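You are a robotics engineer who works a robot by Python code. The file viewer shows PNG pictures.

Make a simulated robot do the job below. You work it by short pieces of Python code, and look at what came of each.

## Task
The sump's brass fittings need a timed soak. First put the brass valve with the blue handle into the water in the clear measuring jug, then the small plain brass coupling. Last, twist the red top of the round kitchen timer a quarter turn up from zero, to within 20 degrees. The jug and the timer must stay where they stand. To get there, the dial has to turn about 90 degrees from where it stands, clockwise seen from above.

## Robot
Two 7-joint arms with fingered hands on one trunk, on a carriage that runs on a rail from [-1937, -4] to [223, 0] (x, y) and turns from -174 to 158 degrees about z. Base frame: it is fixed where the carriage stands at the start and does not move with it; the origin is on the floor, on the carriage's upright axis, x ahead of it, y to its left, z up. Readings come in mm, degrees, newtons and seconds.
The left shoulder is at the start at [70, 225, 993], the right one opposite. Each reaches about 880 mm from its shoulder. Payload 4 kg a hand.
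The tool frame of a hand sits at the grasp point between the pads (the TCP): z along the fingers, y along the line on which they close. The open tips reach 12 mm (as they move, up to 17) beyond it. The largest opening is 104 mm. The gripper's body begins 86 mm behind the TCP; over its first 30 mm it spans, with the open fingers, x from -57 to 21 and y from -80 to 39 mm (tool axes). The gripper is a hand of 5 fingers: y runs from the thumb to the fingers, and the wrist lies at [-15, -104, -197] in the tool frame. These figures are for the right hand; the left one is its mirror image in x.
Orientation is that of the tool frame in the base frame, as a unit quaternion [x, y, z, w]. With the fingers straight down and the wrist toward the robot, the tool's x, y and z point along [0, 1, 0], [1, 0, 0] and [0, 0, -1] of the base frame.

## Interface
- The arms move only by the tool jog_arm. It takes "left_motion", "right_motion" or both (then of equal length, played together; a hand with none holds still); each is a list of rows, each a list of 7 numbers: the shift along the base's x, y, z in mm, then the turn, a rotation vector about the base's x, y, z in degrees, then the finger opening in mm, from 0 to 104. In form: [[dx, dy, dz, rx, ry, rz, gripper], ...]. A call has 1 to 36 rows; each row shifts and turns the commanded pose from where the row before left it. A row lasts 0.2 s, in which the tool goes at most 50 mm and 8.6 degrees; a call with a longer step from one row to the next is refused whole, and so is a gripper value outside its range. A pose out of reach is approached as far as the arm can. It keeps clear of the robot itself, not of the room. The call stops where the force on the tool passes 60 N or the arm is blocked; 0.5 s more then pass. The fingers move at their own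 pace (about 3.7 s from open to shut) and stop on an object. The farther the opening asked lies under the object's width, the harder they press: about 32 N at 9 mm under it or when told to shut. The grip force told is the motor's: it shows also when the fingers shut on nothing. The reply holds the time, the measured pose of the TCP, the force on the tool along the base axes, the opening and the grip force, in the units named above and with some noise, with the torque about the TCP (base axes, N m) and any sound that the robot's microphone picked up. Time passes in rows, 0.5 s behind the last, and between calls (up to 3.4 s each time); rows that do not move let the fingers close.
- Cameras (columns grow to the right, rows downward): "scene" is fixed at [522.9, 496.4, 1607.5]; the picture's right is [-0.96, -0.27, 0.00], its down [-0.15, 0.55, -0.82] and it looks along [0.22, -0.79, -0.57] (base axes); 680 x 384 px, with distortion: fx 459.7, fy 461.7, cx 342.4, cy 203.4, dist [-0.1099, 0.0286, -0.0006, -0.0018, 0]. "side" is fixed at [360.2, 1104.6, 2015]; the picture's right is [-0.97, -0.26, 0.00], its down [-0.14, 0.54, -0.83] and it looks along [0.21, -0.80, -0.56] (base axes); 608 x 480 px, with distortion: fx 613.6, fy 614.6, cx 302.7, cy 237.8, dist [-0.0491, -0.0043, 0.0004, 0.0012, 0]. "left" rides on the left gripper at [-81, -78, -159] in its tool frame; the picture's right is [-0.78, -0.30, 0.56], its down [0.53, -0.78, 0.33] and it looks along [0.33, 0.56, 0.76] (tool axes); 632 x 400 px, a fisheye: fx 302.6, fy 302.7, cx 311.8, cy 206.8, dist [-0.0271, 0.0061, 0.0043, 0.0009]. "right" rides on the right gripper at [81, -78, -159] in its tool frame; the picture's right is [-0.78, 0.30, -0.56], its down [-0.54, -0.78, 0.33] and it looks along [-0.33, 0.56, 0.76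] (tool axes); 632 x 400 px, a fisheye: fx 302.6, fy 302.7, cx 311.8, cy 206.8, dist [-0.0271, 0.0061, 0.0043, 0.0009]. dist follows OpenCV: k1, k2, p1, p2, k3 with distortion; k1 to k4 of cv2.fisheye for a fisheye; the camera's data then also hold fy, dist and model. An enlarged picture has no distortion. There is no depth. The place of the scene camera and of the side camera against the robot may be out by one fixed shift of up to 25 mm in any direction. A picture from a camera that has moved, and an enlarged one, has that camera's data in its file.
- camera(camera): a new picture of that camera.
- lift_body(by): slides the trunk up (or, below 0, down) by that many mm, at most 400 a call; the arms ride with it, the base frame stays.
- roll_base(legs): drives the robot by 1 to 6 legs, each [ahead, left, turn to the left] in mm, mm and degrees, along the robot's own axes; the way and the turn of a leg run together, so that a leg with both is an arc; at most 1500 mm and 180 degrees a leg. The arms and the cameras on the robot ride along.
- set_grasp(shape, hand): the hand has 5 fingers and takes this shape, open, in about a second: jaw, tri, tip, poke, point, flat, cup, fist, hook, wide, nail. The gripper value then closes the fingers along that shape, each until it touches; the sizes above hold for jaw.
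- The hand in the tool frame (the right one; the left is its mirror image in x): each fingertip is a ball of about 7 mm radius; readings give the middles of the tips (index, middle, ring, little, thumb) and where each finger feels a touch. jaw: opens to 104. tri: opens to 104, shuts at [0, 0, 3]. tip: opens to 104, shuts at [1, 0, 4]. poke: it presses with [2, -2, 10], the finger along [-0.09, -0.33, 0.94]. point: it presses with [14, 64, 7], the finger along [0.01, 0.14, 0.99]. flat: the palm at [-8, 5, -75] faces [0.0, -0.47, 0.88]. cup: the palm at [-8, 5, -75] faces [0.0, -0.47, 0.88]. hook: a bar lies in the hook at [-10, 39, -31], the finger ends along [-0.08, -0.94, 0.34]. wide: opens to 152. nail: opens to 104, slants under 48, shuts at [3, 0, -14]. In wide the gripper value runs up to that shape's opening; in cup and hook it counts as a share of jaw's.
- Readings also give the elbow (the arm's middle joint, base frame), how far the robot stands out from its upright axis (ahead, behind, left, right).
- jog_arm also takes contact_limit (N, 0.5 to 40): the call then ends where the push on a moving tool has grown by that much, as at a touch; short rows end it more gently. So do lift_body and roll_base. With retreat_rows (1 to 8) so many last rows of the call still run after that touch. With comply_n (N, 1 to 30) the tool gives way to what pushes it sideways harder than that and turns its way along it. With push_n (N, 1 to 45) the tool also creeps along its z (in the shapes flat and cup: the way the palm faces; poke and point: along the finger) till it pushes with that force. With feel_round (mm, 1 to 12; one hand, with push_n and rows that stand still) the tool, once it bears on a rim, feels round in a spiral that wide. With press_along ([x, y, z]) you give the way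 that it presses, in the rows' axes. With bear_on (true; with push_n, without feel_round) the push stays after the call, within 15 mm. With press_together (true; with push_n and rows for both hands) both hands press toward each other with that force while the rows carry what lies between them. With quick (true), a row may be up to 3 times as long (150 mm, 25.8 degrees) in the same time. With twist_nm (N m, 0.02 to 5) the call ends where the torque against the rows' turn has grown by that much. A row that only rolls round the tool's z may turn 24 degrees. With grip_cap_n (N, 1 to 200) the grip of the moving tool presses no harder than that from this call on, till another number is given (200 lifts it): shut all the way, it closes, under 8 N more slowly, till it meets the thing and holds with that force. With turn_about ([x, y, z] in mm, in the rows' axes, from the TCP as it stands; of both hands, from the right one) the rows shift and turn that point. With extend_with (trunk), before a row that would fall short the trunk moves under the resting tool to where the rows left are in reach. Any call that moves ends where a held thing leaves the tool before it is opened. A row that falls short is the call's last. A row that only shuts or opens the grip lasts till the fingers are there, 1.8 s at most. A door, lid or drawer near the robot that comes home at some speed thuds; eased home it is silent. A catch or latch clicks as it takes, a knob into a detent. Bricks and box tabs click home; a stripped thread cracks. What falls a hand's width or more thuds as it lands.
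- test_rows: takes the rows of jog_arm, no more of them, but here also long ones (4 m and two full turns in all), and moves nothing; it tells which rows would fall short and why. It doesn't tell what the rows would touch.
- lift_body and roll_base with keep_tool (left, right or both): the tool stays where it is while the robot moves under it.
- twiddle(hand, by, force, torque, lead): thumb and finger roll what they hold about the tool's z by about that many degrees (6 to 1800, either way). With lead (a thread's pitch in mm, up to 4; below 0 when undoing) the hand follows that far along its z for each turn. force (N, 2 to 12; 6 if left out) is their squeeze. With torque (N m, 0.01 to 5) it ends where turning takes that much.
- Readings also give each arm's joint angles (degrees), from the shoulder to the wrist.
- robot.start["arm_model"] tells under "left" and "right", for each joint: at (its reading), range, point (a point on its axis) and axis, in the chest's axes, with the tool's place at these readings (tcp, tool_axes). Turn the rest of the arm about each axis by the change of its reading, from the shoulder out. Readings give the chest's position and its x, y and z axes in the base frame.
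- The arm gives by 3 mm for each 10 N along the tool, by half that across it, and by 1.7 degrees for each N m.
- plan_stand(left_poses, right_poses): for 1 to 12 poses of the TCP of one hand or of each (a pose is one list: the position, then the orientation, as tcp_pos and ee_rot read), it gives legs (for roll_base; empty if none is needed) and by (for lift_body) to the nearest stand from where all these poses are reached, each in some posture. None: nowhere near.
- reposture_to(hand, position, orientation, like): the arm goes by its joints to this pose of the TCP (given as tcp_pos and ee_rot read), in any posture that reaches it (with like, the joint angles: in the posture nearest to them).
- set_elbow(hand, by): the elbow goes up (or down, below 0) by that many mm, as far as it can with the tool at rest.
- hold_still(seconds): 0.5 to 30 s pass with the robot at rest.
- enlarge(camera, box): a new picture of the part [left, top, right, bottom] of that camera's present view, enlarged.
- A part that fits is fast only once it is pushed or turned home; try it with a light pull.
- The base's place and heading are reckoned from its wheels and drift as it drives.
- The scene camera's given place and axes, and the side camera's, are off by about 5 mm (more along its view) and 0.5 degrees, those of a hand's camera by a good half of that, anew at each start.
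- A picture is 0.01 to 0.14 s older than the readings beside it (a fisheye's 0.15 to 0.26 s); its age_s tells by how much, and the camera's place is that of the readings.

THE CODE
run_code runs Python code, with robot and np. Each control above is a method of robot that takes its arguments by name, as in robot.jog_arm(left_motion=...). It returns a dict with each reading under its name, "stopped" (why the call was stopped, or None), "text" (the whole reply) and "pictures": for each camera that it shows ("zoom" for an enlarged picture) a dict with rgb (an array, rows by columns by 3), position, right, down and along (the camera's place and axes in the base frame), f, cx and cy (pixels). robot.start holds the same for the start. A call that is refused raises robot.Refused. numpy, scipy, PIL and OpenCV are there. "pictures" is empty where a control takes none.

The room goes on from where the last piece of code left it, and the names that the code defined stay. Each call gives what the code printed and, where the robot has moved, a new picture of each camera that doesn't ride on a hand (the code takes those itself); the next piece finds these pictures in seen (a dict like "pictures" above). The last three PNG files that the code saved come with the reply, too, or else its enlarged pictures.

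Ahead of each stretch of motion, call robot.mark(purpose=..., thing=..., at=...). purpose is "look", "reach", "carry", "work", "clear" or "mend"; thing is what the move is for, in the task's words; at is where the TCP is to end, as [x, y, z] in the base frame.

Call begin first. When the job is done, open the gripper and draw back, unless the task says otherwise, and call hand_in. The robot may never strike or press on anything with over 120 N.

Request:
begin()

```text
The code runs in /workdir/runs/start0.
clock: 0.0
left_tcp_pos: [481.0, 36.7, 1276.0]
left_ee_rot: [0.707, 0.707, 0.001, 0.001]
left_contact_force: [-0.3, 0.3, -0.5]
left_moment: [0.01, 0.01, 0.01]
left_finger_gap: 103.8
left_grip_force: 0.0
left_shape: jaw
left_fingertips: [[-5.4, 57.7, 2.9], [10.8, 59.8, 3.6], [27.3, 60.2, 0.1], [43.4, 57.2, -19.9], [0.0, -59.3, 1.7]]
left_joint angles: [136.6, 9.3, -67.8, 58.4, 85.6, -115.2, 50.1]
left_elbow: [297.9, 262.8, 1243.5]
right_tcp_pos: [400.7, -333.1, 1353.5]
right_ee_rot: [0.708, 0.707, 0.0, -0.001]
right_contact_force: [0.0, -0.3, -0.5]
right_moment: [-0.01, 0.0, 0.01]
right_finger_gap: 103.6
right_grip_force: 0.0
right_shape: jaw
right_fingertips: [[5.3, 58.1, 2.9], [-10.4, 59.2, 4.5], [-28.9, 59.2, -0.3], [-43.5, 57.5, -18.6], [0.3, -59.1, 2.0]]
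right_joint angles: [-9.8, 146.7, 59.9, 50.4, -60.3, 109.5, -167.3]
right_elbow: [129.6, -396.8, 1283.0]
trunk travel left (down, up): [-488.0, 452.0]
robot x, y, heading: [-1.0, -1.9, 0.1]
stands out: [558.0, 2157.0, 341.0, 473.0]
chest position: [0.2, -0.9, 993.0]
chest axes: [[1.0, 0.0, 0.0], [0.0, 1.0, 0.0], [0.0, 0.0, 1.0]]
at 0 s; pictures: scene, side
```

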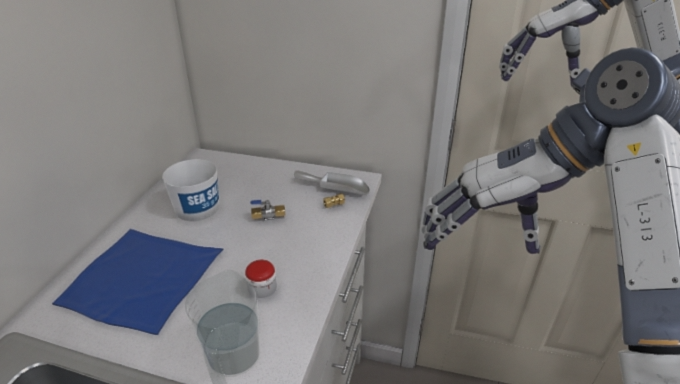

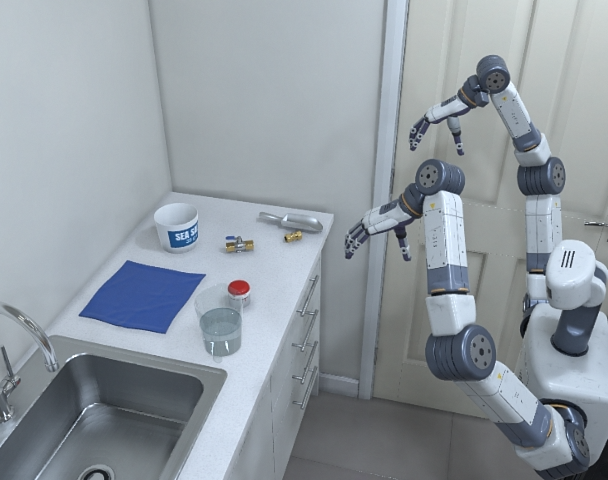

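```python
import numpy as np, cv2
from PIL import Image
print(robot.start.keys())
print(robot.start['arm_model'])
for k,v in robot.start['pictures'].items():
    print(k,{a:b for a,b in v.items() if a!='rgb'})
z1=robot.enlarge(camera='scene',box=[230,160,380,245])
z2=robot.enlarge(camera='scene',box=[160,245,340,384])
z3=robot.enlarge(camera='side',box=[205,195,335,275])
for z in (z1,z2,z3):
    v=z['pictures']['zoom']; print(v['rgb'].shape,{a:b for a,b in v.items() if a!='rgb'})
```

```text
dict_keys(['stopped', 'text', 'clock', 'left_tcp_pos', 'left_ee_rot', 'left_contact_force', 'left_moment', 'left_finger_gap', 'left_grip_force', 'left_shape', 'left_fingertips', 'left_joint angles', 'left_elbow', 'right_tcp_pos', 'right_ee_rot', 'right_contact_force', 'right_moment', 'right_finger_gap', 'right_grip_force', 'right_shape', 'right_fingertips', 'right_joint angles', 'right_elbow', 'trunk travel left (down, up)', 'robot x, y, heading', 'stands out', 'chest position', 'chest axes', 'pictures', 'arm_model'])
{'left': {'at': [136.56, 9.27, -67.78, 58.4, 85.65, -115.17, 50.11], 'range': [[-66.0, 170.0], [-23.0, 147.0], [-147.0, 147.0], [2.0, 144.0], [-164.0, 164.0], [-115.0, 115.0], [-172.0, 172.0]], 'point': [[70.0, 155.0, 0.0], [70.0, 225.0, 0.0], [139.2, 241.4, 73.1], [297.2, 261.5, 251.0], [332.0, 202.8, 330.0], [377.5, 51.8, 479.9], [410.6, 51.8, 436.0]], 'axis': [[0.0, -1.0, 0.0], [-0.7261, 0.0, 0.6875], [-0.6786, -0.1611, -0.7167], [0.7141, -0.3732, -0.5923], [-0.209, 0.6938, -0.6892], [-0.612, -0.6425, -0.4611], [-0.6014, -0.0005, 0.7989]], 'slides': [False, False, False, False, False, False, False], 'tcp': [481.9, 36.9, 282.6], 'tool_axes': [[-0.0015, 1.0, -0.0005], [1.0, 0.0015, -0.0005], [-0.0005, -0.0005, -1.0]]}, 'right': {'at': [-9.78, 146.67, 59.86, 50.38, -60.32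, 109.48, -167.25], 'range': [[-66.0, 170.0], [-23.0, 147.0], [-147.0, 147.0], [2.0, 144.0], [-164.0, 164.0], [-115.0, 115.0], [-172.0, 172.0]], 'point': [[70.0, -155.0, 0.0], [70.0, -225.0, 0.0], [84.5, -281.1, 84.0], [129.7, -397.4, 287.6], [179.2, -393.9, 379.4], [295.4, -349.1, 557.8], [328.5, -349.1, 513.9]], 'axis': [[0.0, -1.0, 0.0], [-0.9855, 0.0, 0.1699], [0.1419, -0.5495, 0.8234], [-0.8054, 0.4195, 0.4187], [0.5338, 0.2062, 0.8201], [-0.1749, 0.9758, -0.1315], [0.602, 0.0003, -0.7985]], 'slides': [False, False, False, False, False, False, False], 'tcp': [399.9, -333.9, 360.6], 'tool_axes': [[0.0013, 1.0, 0.0014], [1.0, -0.0013, 0.0003], [0.0003, 0.0014, -1.0]]}}
scene {'position': array([ 522.9,  496.4, 1607.5]), 'right': array([-0.9635, -0.2676,  0.    ]), 'down': array([-0.1535,  0.5528, -0.8191]), 'along': array([ 0.2192, -0.7892, -0.5737]), 'f': 459.7, 'cx': 342.4, 'cy': 203.4, 'fy': 461.7, 'dist': array([-0.1099,  0.0286, -0.0006, -0.0018,  0.    ]), 'model': 'radial', 'age_s': 0.048}
right {'position': array([ 321.8, -252.2, 1512.5]), 'right': array([ 0.2951, -0.7775,  0.5552]), 'down': array([-0.7771, -0.5335, -0.334 ]), 'along': array([ 0.5559, -0.3329, -0.7617]), 'f': 302.6, 'cx': 311.8, 'cy': 206.8, 'fy': 302.7, 'dist': array([-0.0271,  0.0061,  0.0043,  0.0009]), 'model': 'fisheye', 'age_s': 0.245}
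left {'position': array([ 404.5,  -42. , 1434.9]), 'right': array([-0.2955, -0.7764, -0.5567]), 'down': array([-0.7787,  0.5333, -0.3303]), 'along': array([ 0.5534,  0.3359, -0.7622]), 'f': 302.6, 'cx': 311.8, 'cy': 206.8, 'fy': 302.7, 'dist': array([-0.0271,  0.0061,  0.0043,  0.0009]), 'model': 'fisheye', 'age_s': 0.226}
side {'position': array([ 360.2, 1104.6, 2015. ]), 'right': array([-0.9663, -0.2575,  0.    ]), 'down': array([-0.1437,  0.5392, -0.8298]), 'along': array([ 0.2137, -0.8018, -0.5581]), 'f': 613.6, 'cx': 302.7, 'cy': 237.8, 'fy': 614.6, 'dist': array([-0.0491, -0.0043,  0.0004,  0.0012,  0.    ]), 'model': 'radial', 'age_s': 0.025}
(385, 680, 3) {'position': array([ 522.9,  496.4, 1607.5]), 'right': array([-0.9635, -0.2676,  0.    ]), 'down': array([-0.1535,  0.5528, -0.8191]), 'along': array([ 0.2192, -0.7892, -0.5737]), 'f': 2073.7, 'cx': 510.0, 'cy': 196.4, 'age_s': 0.048}
(385, 680, 3) {'position': array([ 522.9,  496.4, 1607.5]), 'right': array([-0.9635, -0.2676,  0.    ]), 'down': array([-0.1535,  0.5528, -0.8191]), 'along': array([ 0.2192, -0.7892, -0.5737]), 'f': 1225.0, 'cx': 593.8, 'cy': -110.7, 'age_s': 0.048}
(480, 608, 3) {'position': array([ 360.2, 1104.6, 2015. ]), 'right': array([-0.9663, -0.2575,  0.    ]), 'down': array([-0.1437,  0.5392, -0.8298]), 'along': array([ 0.2137, -0.8018, -0.5581]), 'f': 2866.4, 'cx': 457.2, 'cy': 253.2, 'age_s': 0.025}
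at 0 s; pictures: 002_zoom.png, 003_zoom.png, 004_zoom.png
```

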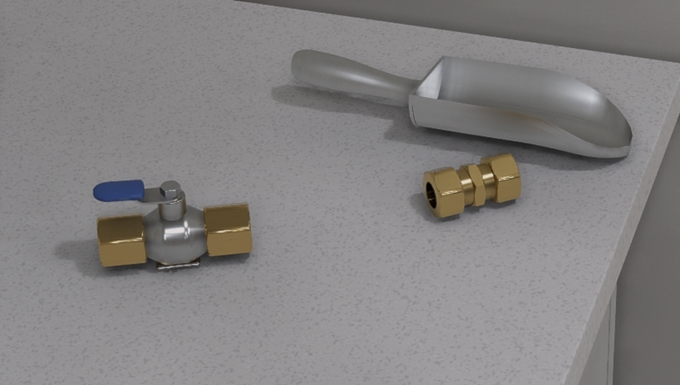

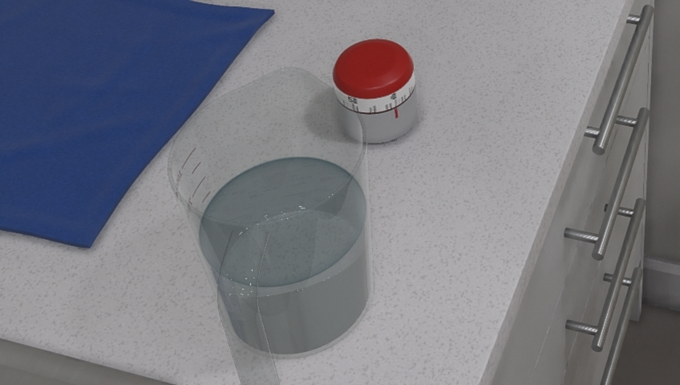

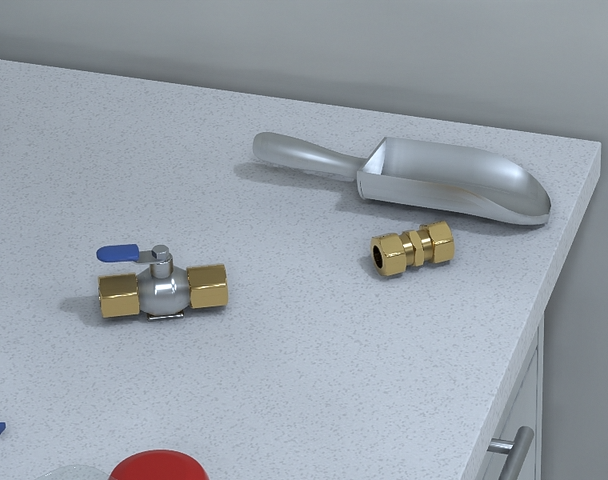

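```python
Z={'sc1':z1['pictures']['zoom'],'sc2':z2['pictures']['zoom'],'si1':z3['pictures']['zoom']}
L=robot.camera(camera='left')['pictures']['left']
R=robot.camera(camera='right')['pictures']['right']
Image.fromarray(L['rgb']).resize((1264,800),Image.LANCZOS).save('L.png')
Image.fromarray(R['rgb']).resize((1264,800),Image.LANCZOS).save('R.png')
```

```text
at 0 s; pictures: L.png, R.png
```

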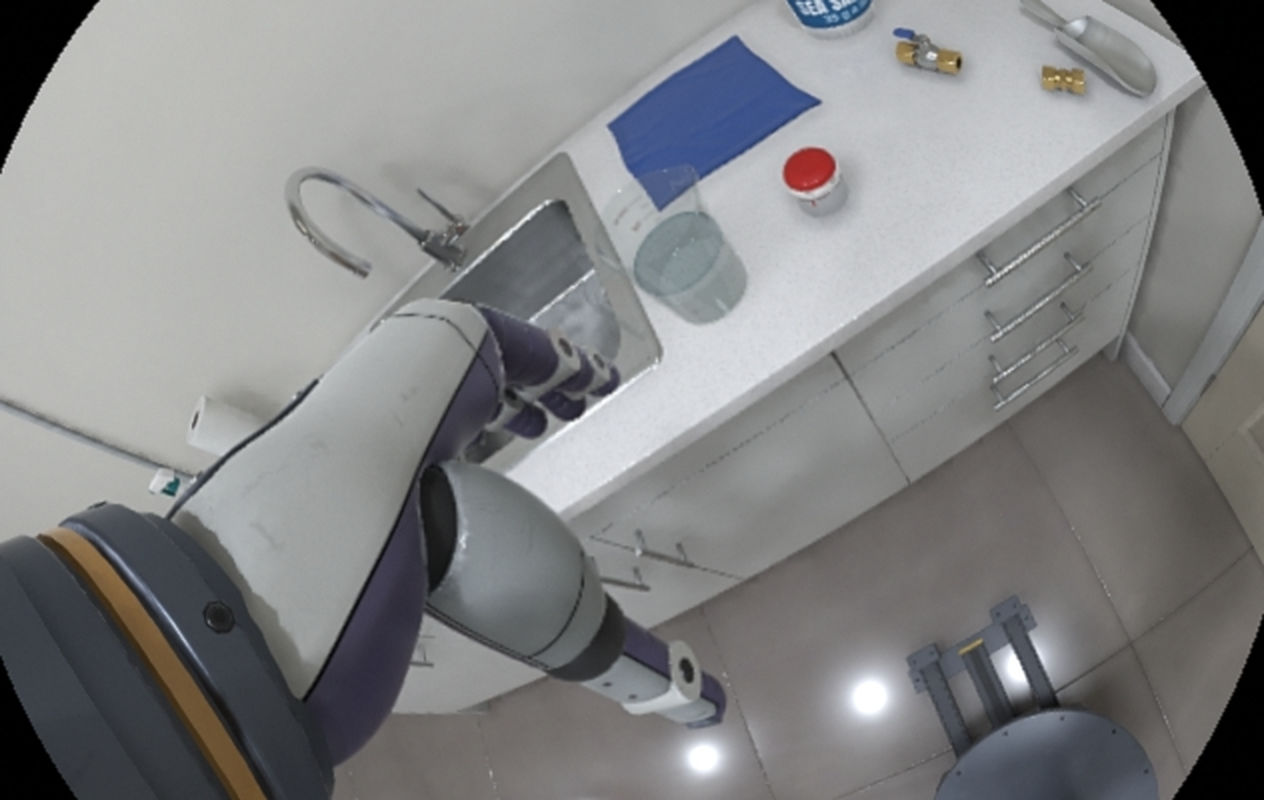

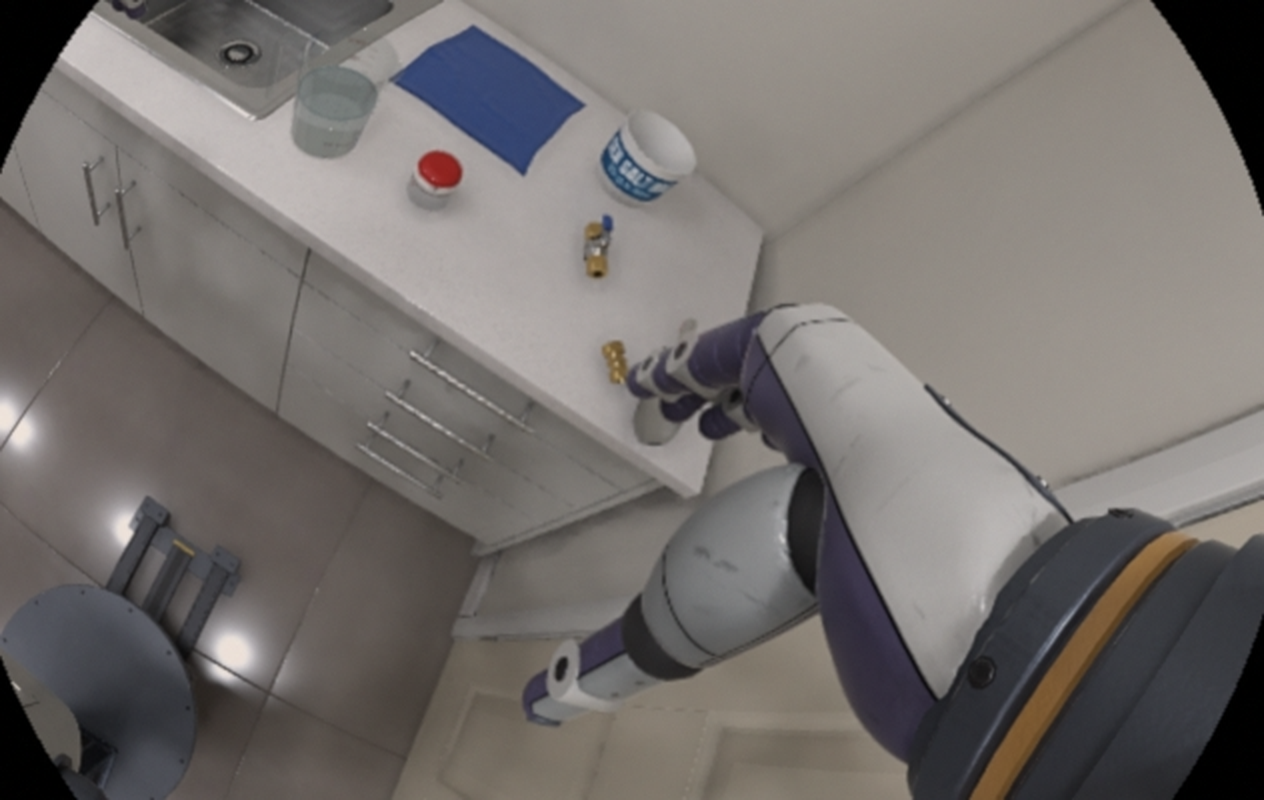

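```python
def zoom(cam,box,name):
    v=robot.enlarge(camera=cam,box=box)['pictures']['zoom']; Z[name]=v
    print(name,v['rgb'].shape,{a:(np.round(b,4).tolist() if a!='model' else b) for a,b in v.items() if a!='rgb'})
    return v
zoom('left',[435,0,555,76],'l1')
zoom('right',[245,100,355,200],'r1')
zoom('left',[290,60,440,170],'l2')
```

```text
l1 (632, 632, 3) {'position': [404.5, -42.0, 1434.9], 'right': [-0.2955, -0.7764, -0.5567], 'down': [-0.7787, 0.5333, -0.3303], 'along': [0.5534, 0.3359, -0.7622], 'f': 682.0, 'cx': -319.5, 'cy': 889.6, 'age_s': 0.226}
r1 (632, 632, 3) {'position': [321.8, -252.2, 1512.5], 'right': [0.2951, -0.7775, 0.5552], 'down': [-0.7771, -0.5335, -0.334], 'along': [0.5559, -0.3329, -0.7617], 'f': 1637.3, 'cx': 385.3, 'cy': 642.4, 'age_s': 0.245}
l2 (632, 632, 3) {'position': [404.5, -42.0, 1434.9], 'right': [-0.2955, -0.7764, -0.5567], 'down': [-0.7787, 0.5333, -0.3303], 'along': [0.5534, 0.3359, -0.7622], 'f': 1090.7, 'cx': 86.1, 'cy': 695.2, 'age_s': 0.226}
at 0 s; pictures: 007_zoom.png, 008_zoom.png, 009_zoom.png
```

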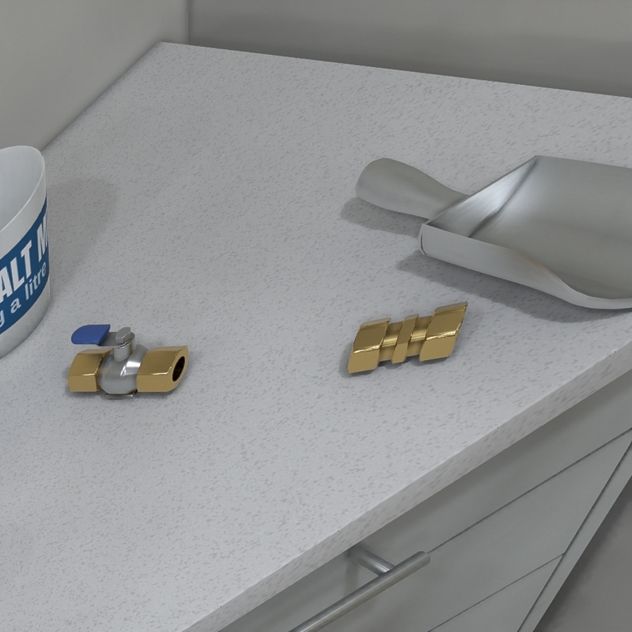

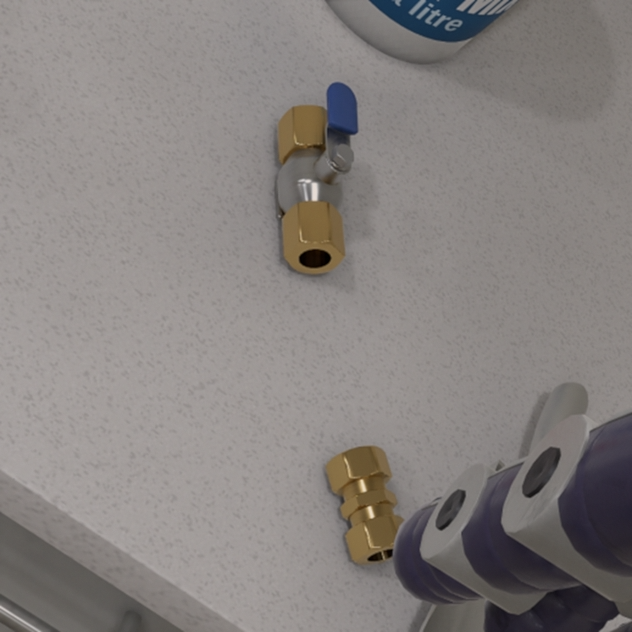

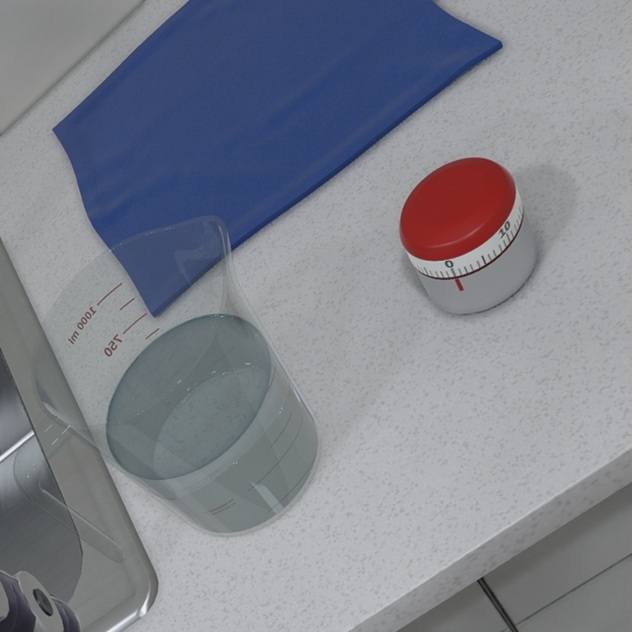

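```python
zoom('right',[135,10,245,110],'r2')
zoom('side',[170,265,290,370],'si2')
zoom('scene',[230,250,295,305],'sc3')
```

```text
r2 (632, 632, 3) {'position': [321.8, -252.2, 1512.5], 'right': [0.2951, -0.7775, 0.5552], 'down': [-0.7771, -0.5335, -0.334], 'along': [0.5559, -0.3329, -0.7617], 'f': 1075.7, 'cx': 883.2, 'cy': 989.2, 'age_s': 0.245}
si2 (480, 608, 3) {'position': [360.2, 1104.6, 2015.0], 'right': [-0.9663, -0.2575, 0.0], 'down': [-0.1437, 0.5392, -0.8298], 'along': [0.2137, -0.8018, -0.5581], 'f': 2792.5, 'cx': 636.3, 'cy': -123.8, 'age_s': 0.025}
sc3 (385, 680, 3) {'position': [522.9, 496.4, 1607.5], 'right': [-0.9635, -0.2676, 0.0], 'down': [-0.1535, 0.5528, -0.8191], 'along': [0.2192, -0.7892, -0.5737], 'f': 3167.9, 'cx': 894.9, 'cy': -320.8, 'age_s': 0.048}
at 0 s; pictures: 010_zoom.png, 011_zoom.png, 012_zoom.png
```

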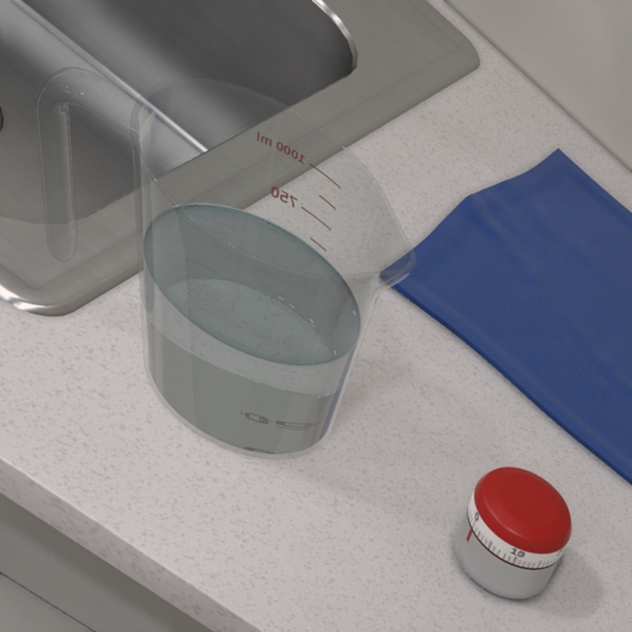

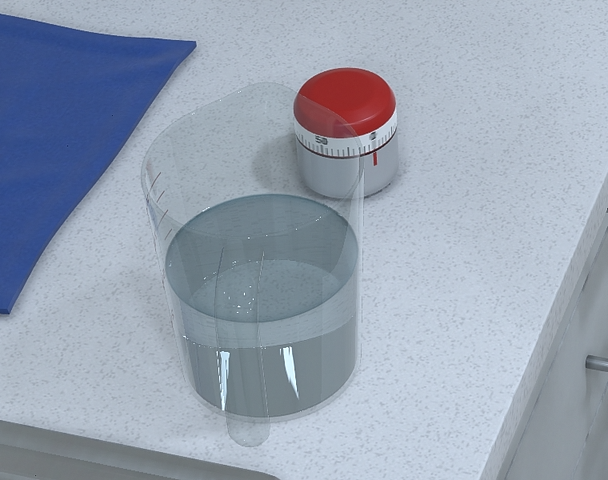

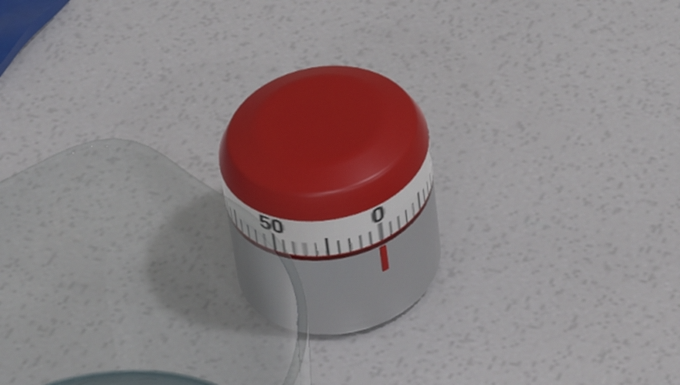

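```python
from scipy.spatial.transform import Rotation as Rot
from scipy.optimize import least_squares
np.set_printoptions(precision=2,suppress=True,linewidth=160)
def axes(v): return np.array([v['right'],v['down'],v['along']])
def ray(v,p):
    f=v['f']; fy=v.get('fy',f)
    if 'dist' in v and v.get('dist') is not None:
        K=np.array([[f,0,v['cx']],[0,fy,v['cy']],[0,0,1.]])
        pts=np.array([[p]],float)
        if v['model']=='fisheye': u=cv2.fisheye.undistortPoints(pts,K,np.array(v['dist'],float))[0,0]
        else: u=cv2.undistortPoints(pts,K,np.array(v['dist'],float))[0,0]
    else: u=[(p[0]-v['cx'])/f,(p[1]-v['cy'])/fy]
    d=axes(v).T@np.array([u[0],u[1],1]); return np.array(v['position'],float),d/np.linalg.norm(d)
def proj(v,P):
    P=np.atleast_2d(np.array(P,float)); c=(P-v['position'])@axes(v).T
    f=v['f']; fy=v.get('fy',f)
    K=np.array([[f,0,v['cx']],[0,fy,v['cy']],[0,0,1.]])
    if v.get('dist') is not None:
        if v['model']=='fisheye': return cv2.fisheye.projectPoints(c[:,None,:].copy(),np.zeros(3),np.zeros(3),K,np.array(v['dist'],float))[0][:,0]
        return cv2.projectPoints(c,np.zeros(3),np.zeros(3),K,np.array(v['dist'],float))[0][:,0]
    return np.c_[f*c[:,0]/c[:,2]+v['cx'],fy*c[:,1]/c[:,2]+v['cy']]
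def tri(obs,ZZ=None):
    ZZ=ZZ or Z
    A=np.zeros((3,3));b=np.zeros(3);rs=[]
    for k,p in obs.items():
        o,d=ray(ZZ[k],p);M=np.eye(3)-np.outer(d,d);A+=M;b+=M@o;rs.append((o,M))
    X=np.linalg.solve(A,b)
    return X,np.array([np.linalg.norm(M@(X-o)) for o,M in rs])
def onz(v,p,z):
    o,d=ray(v,p); return o+d*(z-o[2])/d[2]
Z['L']=L;Z['R']=R
pts={'clothA':{'sc2':(274,11),'si2':(196,41),'l2':(502,44),'R':(262.7,86.3)},
'clothB':{'sc2':(90,247),'si2':(8,314),'l2':(156,317),'r2':(381,275)},
'clothC':{'l2':(52,129),'r2':(558,149)},
'nut':{'sc1':(170,187),'si1':(161,249),'l1':(124,332),'r1':(343,156)},
'mark':{'sc3':(385,270),'si2':(376,165),'l2':(461,290),'r2':(469,541)},
'htip':{'sc1':(94,192),'si1':(97,254),'l1':(71,338),'r1':(339,84)},
'vhole':{'l1':(179,369),'r1':(315,258)},
'chole':{'sc1':(430,195),'si1':(378,257)},
'cmid':{'sc1':(476,185),'si1':(416,248),'l1':(407,339),'r1':(367,505)},
}
for k,o in pts.items():
    print(k,*tri(o))
    h={a:b for a,b in o.items() if a[0] in 'lrLR'}
    if len(h)>1: print('    hands',*tri(h))
    h={a:b for a,b in o.items() if a[0] in 's'}
    if len(h)>1: print('    fixed',*tri(h))
```

```text
clothA [1016.72 -226.43  907.27] [9.15 3.75 4.42 7.99]
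    hands [1009.07 -227.34  920.17] [3.15 3.15]
    fixed [ 991.55 -185.72  938.09] [2.91 2.91]
clothB [1024.11   39.54  903.81] [8.26 3.74 4.89 6.06]
    hands [1020.08   35.38  913.54] [1.17 1.17]
    fixed [1008.33   56.82  919.47] [2.07 2.07]
clothC [1285.16   33.89  912.61] [0.07 0.07]
    hands [1285.16   33.89  912.61] [0.07 0.07]
nut [ 963.88 -379.25  950.06] [7.98 3.51 5.68 3.57]
    hands [ 958.86 -378.31  959.74] [0.49 0.49]
    fixed [ 934.81 -317.93  990.51] [3.18 3.18]
mark [ 854.02 -118.55  924.02] [8.17 4.18 5.18 5.27]
    hands [ 855.75 -120.59  929.3 ] [0.19 0.19]
    fixed [831.84 -76.55 960.94] [1.19 1.19]
htip [1001.08 -358.98  952.3 ] [7.13 3.11 3.36 4.54]
    hands [1002.82 -360.37  955.57] [0.67 0.67]
    fixed [ 979.14 -317.35  979.39] [3.12 3.12]
vhole [ 922.15 -396.48  926.5 ] [0.72 0.72]
    hands [ 922.15 -396.48  926.5 ] [0.72 0.72]
chole [ 765.7  -238.63 1067.92] [1.31 1.31]
    fixed [ 765.7  -238.63 1067.92] [1.31 1.31]
cmid [ 814.66 -476.33  914.27] [7.96 3.65 5.27 5.15]
    hands [ 811.16 -473.71  925.49] [0.62 0.62]
    fixed [ 720.2  -160.36 1133.45] [0.82 0.82]
at 0 s; pictures: none, as the robot has not moved
```

```python
zoom('scene',[410,90,620,270],'hand_sc')
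zoom('side',[335,180,435,270],'hand_si')
zoom('side',[400,70,500,165],'hand_si_r')
```

```text
hand_sc (385, 680, 3) {'position': [522.9, 496.4, 1607.5], 'right': [-0.9635, -0.2676, 0.0], 'down': [-0.1535, 0.5528, -0.8191], 'along': [0.2192, -0.7892, -0.5737], 'f': 941.9, 'cx': -28.5, 'cy': 242.5, 'age_s': 0.048}
hand_si (480, 608, 3) {'position': [360.2, 1104.6, 2015.0], 'right': [-0.9663, -0.2575, 0.0], 'down': [-0.1437, 0.5392, -0.8298], 'along': [0.2137, -0.8018, -0.5581], 'f': 3270.8, 'cx': -135.5, 'cy': 308.4, 'age_s': 0.025}
hand_si_r (480, 608, 3) {'position': [360.2, 1104.6, 2015.0], 'right': [-0.9663, -0.2575, 0.0], 'down': [-0.1437, 0.5392, -0.8298], 'along': [0.2137, -0.8018, -0.5581], 'f': 3061.0, 'cx': -435.2, 'cy': 843.0, 'age_s': 0.025}
at 0 s; pictures: 013_zoom.png, 014_zoom.png, 015_zoom.png
```

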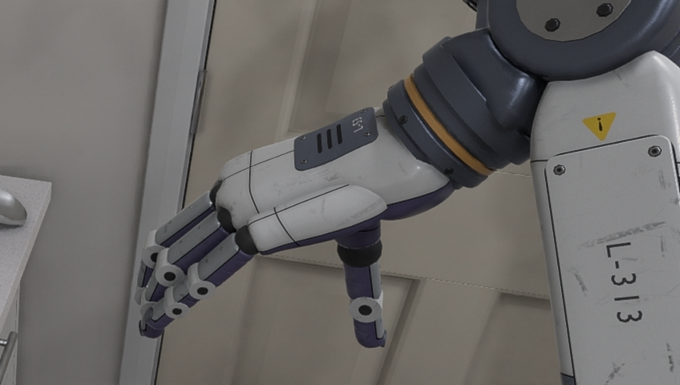

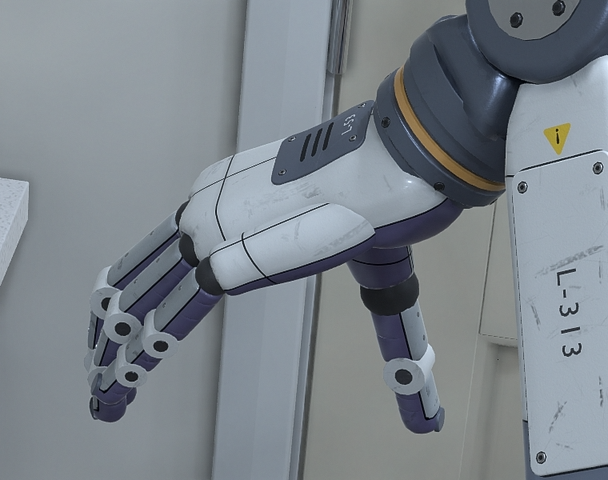

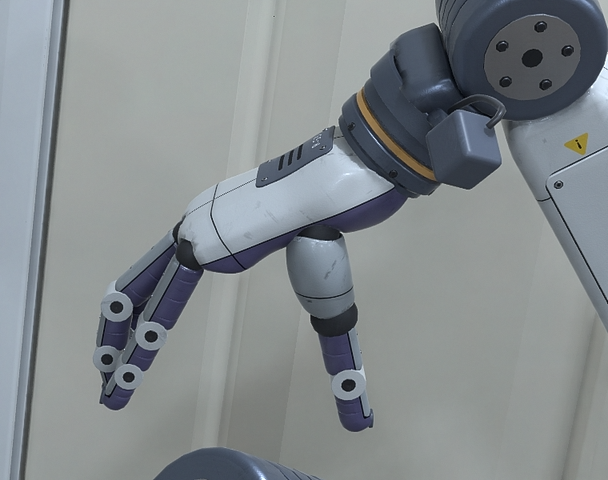

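```python
def camof(k):
    if k.startswith('hand_sc') or k.startswith('sc'): return 'scene'
    if k.startswith('hand_si') or k.startswith('si'): return 'side'
    return 'left' if k[0] in 'lL' else 'right'
S=robot.start
def toolpt(r,h,p): return np.array(r[h+'_tcp_pos'])+Rot.from_quat(r[h+'_ee_rot']).apply(p)
known=[(toolpt(S,'left',S['left_fingertips'][4]),{'hand_si':(422,415),'hand_sc':(370,333)}),
(toolpt(S,'right',S['right_fingertips'][4]),{'hand_si_r':(355,417)}),
(toolpt(S,'right',S['right_fingertips'][0]),{'hand_si_r':(116,396)})]
for X,o in known:
    for k,p in o.items(): print(k,p,proj(Z[k],X))
pts['cornerFar']={'si1':(600,142),'sc1':(680,63),'hand_sc':(51,182),'hand_si':(29,181),'R':(349.7,246.5)}
pts['cornerBack']={'l1':(163,42),'R':(381.5,115),'scF':(200,147.5),'siF':(172.3,191.3)}
Z['scF']=S['pictures']['scene'];Z['siF']=S['pictures']['side']
pts['scoopA']={'sc1':(444,57),'si1':(386,138),'l1':(537,156)}
pts['scoopB']={'sc1':(411,95),'si1':(358,172),'l1':(422,224)}
pts['zero']={'sc3':(378,214),'si2':(374,135),'l2':(449,264),'r2':(477,517)}
pts.pop('chole',None)
names=list(pts); cams=['scene','side','left','right']
def adj(v,dp,dr):
    w=dict(v);Rm=Rot.from_rotvec(np.radians(dr))
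    w['position']=np.array(v['position'])+dp
    for a in('right','down','along'): w[a]=Rm.apply(v[a])
    return w
def unpack(x):
    sh=x[:3];C={}
    for i,c in enumerate(cams):
        C[c]=(x[3+6*i:6+6*i]+(sh if i<2 else 0),x[6+6*i:9+6*i])
    return C,x[27:].reshape(-1,3)
def res(x):
    C,P=unpack(x);r=[x[:3]/14]
    for i in range(4):
        r+= [x[3+6*i:6+6*i]/(4 if i<2 else 2),x[6+6*i:9+6*i]/(0.35 if i<2 else 0.2)]
    def e(k,p,X,s):
        o,d=ray(adj(Z[k],*C[camof(k)]),p);return np.cross(d,X-o)/s
    for n,X in zip(names,P):
        for k,p in pts[n].items(): r.append(e(k,p,X,2.5 if k in('R','L','scF','siF') else 1.0))
    for X,o in known:
        for k,p in o.items(): r.append(e(k,p,X,1.5))
    return np.concatenate(r)
x0=np.r_[np.zeros(27),np.concatenate([tri(pts[n])[0] for n in names])]
sol=least_squares(res,x0);C,P=unpack(sol.x);print(sol.cost,len(sol.fun));print(C)
for n,X in zip(names,P):print(n,X)
ZA={k:adj(v,*C[camof(k)]) for k,v in Z.items()}
```

```text
hand_si (422, 415) [[414.07 385.2 ]]
hand_sc (370, 333) [[362.02 303.55]]
hand_si_r (355, 417) [[346.99 395.91]]
hand_si_r (116, 396) [[108.42 375.69]]
17.382105687695645 180
{'scene': (array([  8.55, -11.4 ,  11.47]), array([ 0.03,  0.2 , -0.23])), 'side': (array([  6.6 , -11.4 ,   9.63]), array([0.14, 0.18, 0.05])), 'left': (array([-0.3 , -0.35, -0.15]), array([-0.07, -0.12,  0.  ])), 'right': (array([-0.28, -0.15,  0.92]), array([-0.05, -0.  , -0.01]))}
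clothA [1014.66 -229.77  914.57]
clothB [1021.79   35.09  912.85]
clothC [1283.31   32.68  915.06]
nut [ 961.6  -379.94  959.11]
mark [ 852.16 -121.44  933.96]
htip [ 998.65 -359.92  961.19]
vhole [ 922.29 -397.19  927.81]
cmid [ 812.67 -475.32  924.77]
cornerFar [ 726.18 -667.41  909.09]
cornerBack [1319.65 -653.44  918.43]
scoopA [ 867.86 -593.04  934.26]
scoopB [ 867.28 -522.06  949.01]
zero [ 851.78 -121.18  957.2 ]
at 0 s; pictures: none, as the robot has not moved
```

```python
def fitcirc(obs,x0,zfix=None,ZZ=None):
    ZZ=ZZ or ZA
    def f(x):
        z=zfix if zfix is not None else x[2]
        return np.r_[[np.linalg.norm(onz(ZZ[k],p,z)[:2]-x[:2])-x[3] for k,ps in obs.items() for p in ps],0.001*(x[2]-x0[2])]
    s=least_squares(f,x0);return s.x,np.std(s.fun)
W=fitcirc({'si2':[(165,268),(265,195),(358,248),(255,323),(200,213),(330,210),(190,306),(330,298)],
'r2':[(144,245),(195,205),(290,237),(361,322),(305,365),(200,327)],
'l2':[(107,428),(140,356),(225,315),(273,365),(245,432),(160,480)],
'sc2':[(199,235),(300,157),(366,205),(255,287)]},[870,50,980,55]);print('water',W)
B=fitcirc({'si2':[(186,375),(215,410),(280,420),(340,395),(361,355)],'r2':[(146,375),(190,432),(270,458),(325,437)],'l2':[(185,520),(225,536),(290,503),(320,445)],'sc2':[(230,330),(285,360),(345,337),(372,285)]},[870,50,912,55]);print('base',B)
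def circ(c,r,z,n=90):
    t=np.linspace(0,2*np.pi,n);return np.c_[c[0]+r*np.cos(t),c[1]+r*np.sin(t),np.full(n,z)]
def overlay(v,curves,s=2,enh=False):
    im=v['rgb'].copy()
    if enh:
        g=cv2.createCLAHE(4,(6,6)).apply(cv2.cvtColor(im,cv2.COLOR_RGB2GRAY));im=np.dstack([g]*3)
    im=cv2.resize(im,None,fx=s,fy=s,interpolation=cv2.INTER_CUBIC)
    cols=[(255,0,0),(0,255,0),(0,128,255),(255,255,0),(255,0,255),(0,255,255)]
    for i,c in enumerate(curves):
        for p in proj(v,c):
            if np.all(np.abs(p)<5000): cv2.circle(im,(int(round((p[0]+.5)*s-.5)),int(round((p[1]+.5)*s-.5))),1,cols[i%6],-1)
    return im
print('spout',tri({'si2':(272,84),'sc2':(291,68),'l2':(220,217),'r2':(416,262)},ZA))
cv=[circ(W[0],W[0][3],W[0][2]),circ(B[0],B[0][3],B[0][2]),circ(W[0],60,1050)]
for k in('r2','l2','si2'): Image.fromarray(overlay(ZA[k],cv,enh=True)).save(k+'.png')
```

```text
water (array([861.79,  30.38, 989.04,  52.48]), np.float64(0.7733521534882313))
base (array([860.64,  31.35, 913.43,  49.4 ]), np.float64(1.1862831181734412))
spout (array([ 879.51,  -38.13, 1055.97]), array([2.61, 1.35, 1.09, 1.87]))
at 0 s; pictures: r2.png, l2.png, si2.png
```

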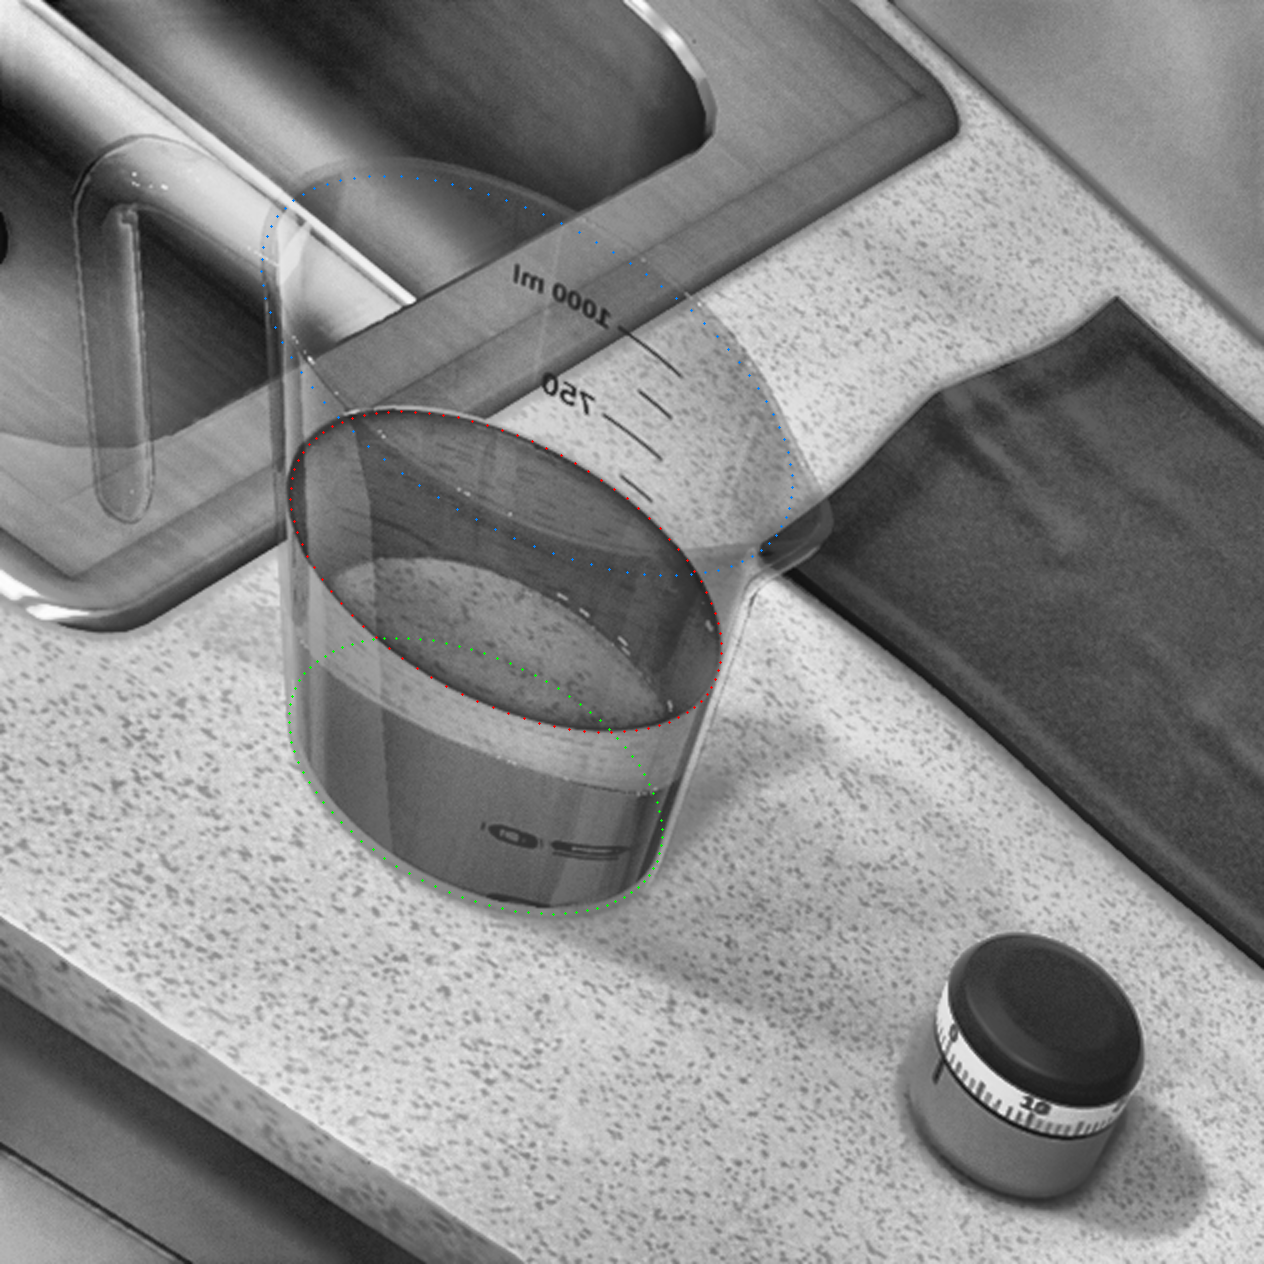

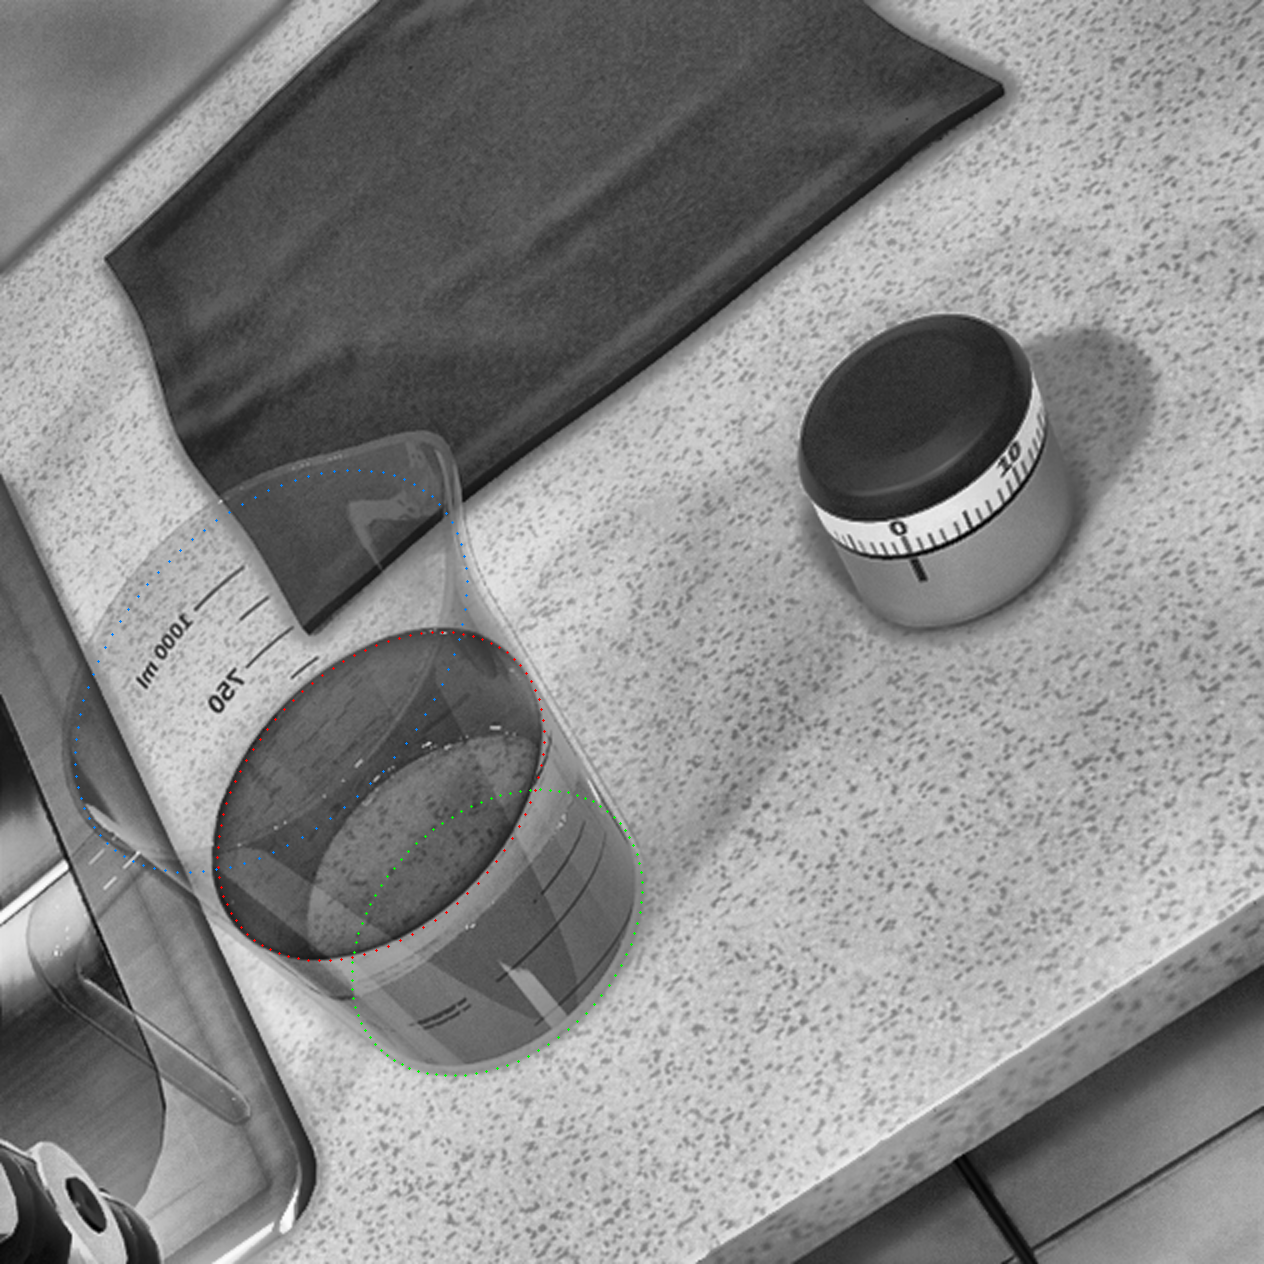

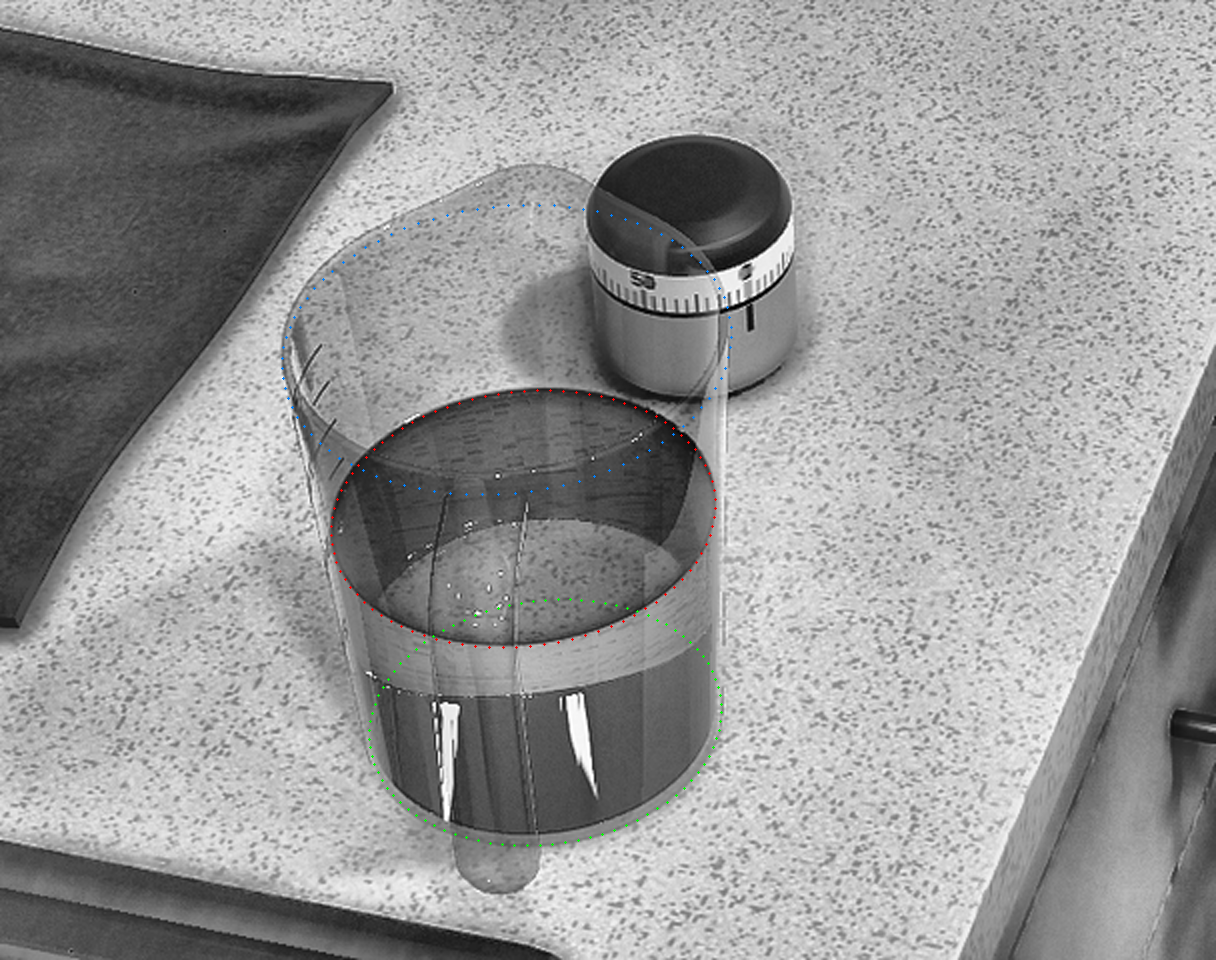

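```python
h=lambda ps:[((a+.5)/2-.5,(b+.5)/2-.5) for a,b in ps]
RIM=fitcirc({'si2':h([(283,350),(320,275),(400,463),(497,476),(640,438),(728,310)]),'r2':h([(262,240),(390,156),(560,205),(735,335),(465,492),(312,360)]),'l2':h([(64,750),(130,580),(222,500),(360,763),(420,695)])},[861,30,1057,59]);print('rim',RIM)
T1=fitcirc({'sc3':[(240,230),(275,251),(320,258),(380,244),(420,211)],'si2':h([(600,285),(650,313),(700,315),(750,302),(785,275)]),'l2':h([(835,546),(880,558),(930,550),(1000,507),(1040,455)]),'r2':h([(942,1058),(985,1107),(1040,1134),(1090,1135)])},[875,-140,945,30]);print('seam',T1)
T2=fitcirc({'sc3':[(230,192),(270,215),(315,221),(375,204),(418,170)],'si2':h([(595,245),(645,272),(695,276),(745,263),(785,232)]),'l2':h([(820,508),(865,520),(915,513),(985,470),(1028,410)]),'r2':h([(952,1020),(995,1072),(1050,1101),(1105,1103)])},[875,-140,960,30]);print('bandtop',T2)
T3=fitcirc({'sc3':[(275,326),(330,336),(390,321),(425,290)],'si2':h([(640,387),(700,397),(760,380)]),'l2':h([(880,619),(925,627),(1000,605),(1060,545)]),'r2':h([(925,1135),(975,1183),(1030,1198),(1075,1188)])},[875,-140,912,30]);print('foot',T3)
tc=T1[0]
cv=[circ(tc,tc[3],tc[2]),circ(tc,tc[3],T2[0][2]),circ(tc,tc[3]-1,970),circ(tc,20,977),circ(tc,tc[3],912)]
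zoom('left',[380,65,432,115],'l3');ZA['l3']=adj(Z['l3'],*C['left'])
for k in('sc3','l3'): Image.fromarray(overlay(ZA[k],cv)).save(k+'.png')
```

```text
rim (array([ 861.09,   30.58, 1055.93,   59.17]), np.float64(0.6281560040730835))
seam (array([ 876.49, -139.39,  946.13,   31.37]), np.float64(0.4666607047633349))
bandtop (array([ 876.91, -139.5 ,  961.19,   31.3 ]), np.float64(0.4403852682159654))
foot (array([ 876.71, -139.59,  913.26,   30.95]), np.float64(0.6020708659527332))
l3 (632, 632, 3) {'position': [404.5, -42.0, 1434.9], 'right': [-0.2955, -0.7764, -0.5567], 'down': [-0.7787, 0.5333, -0.3303], 'along': [0.5534, 0.3359, -0.7622], 'f': 2357.6, 'cx': -508.4, 'cy': 1334.4, 'age_s': 0.226}
at 0 s; pictures: sc3.png, l3.png
```

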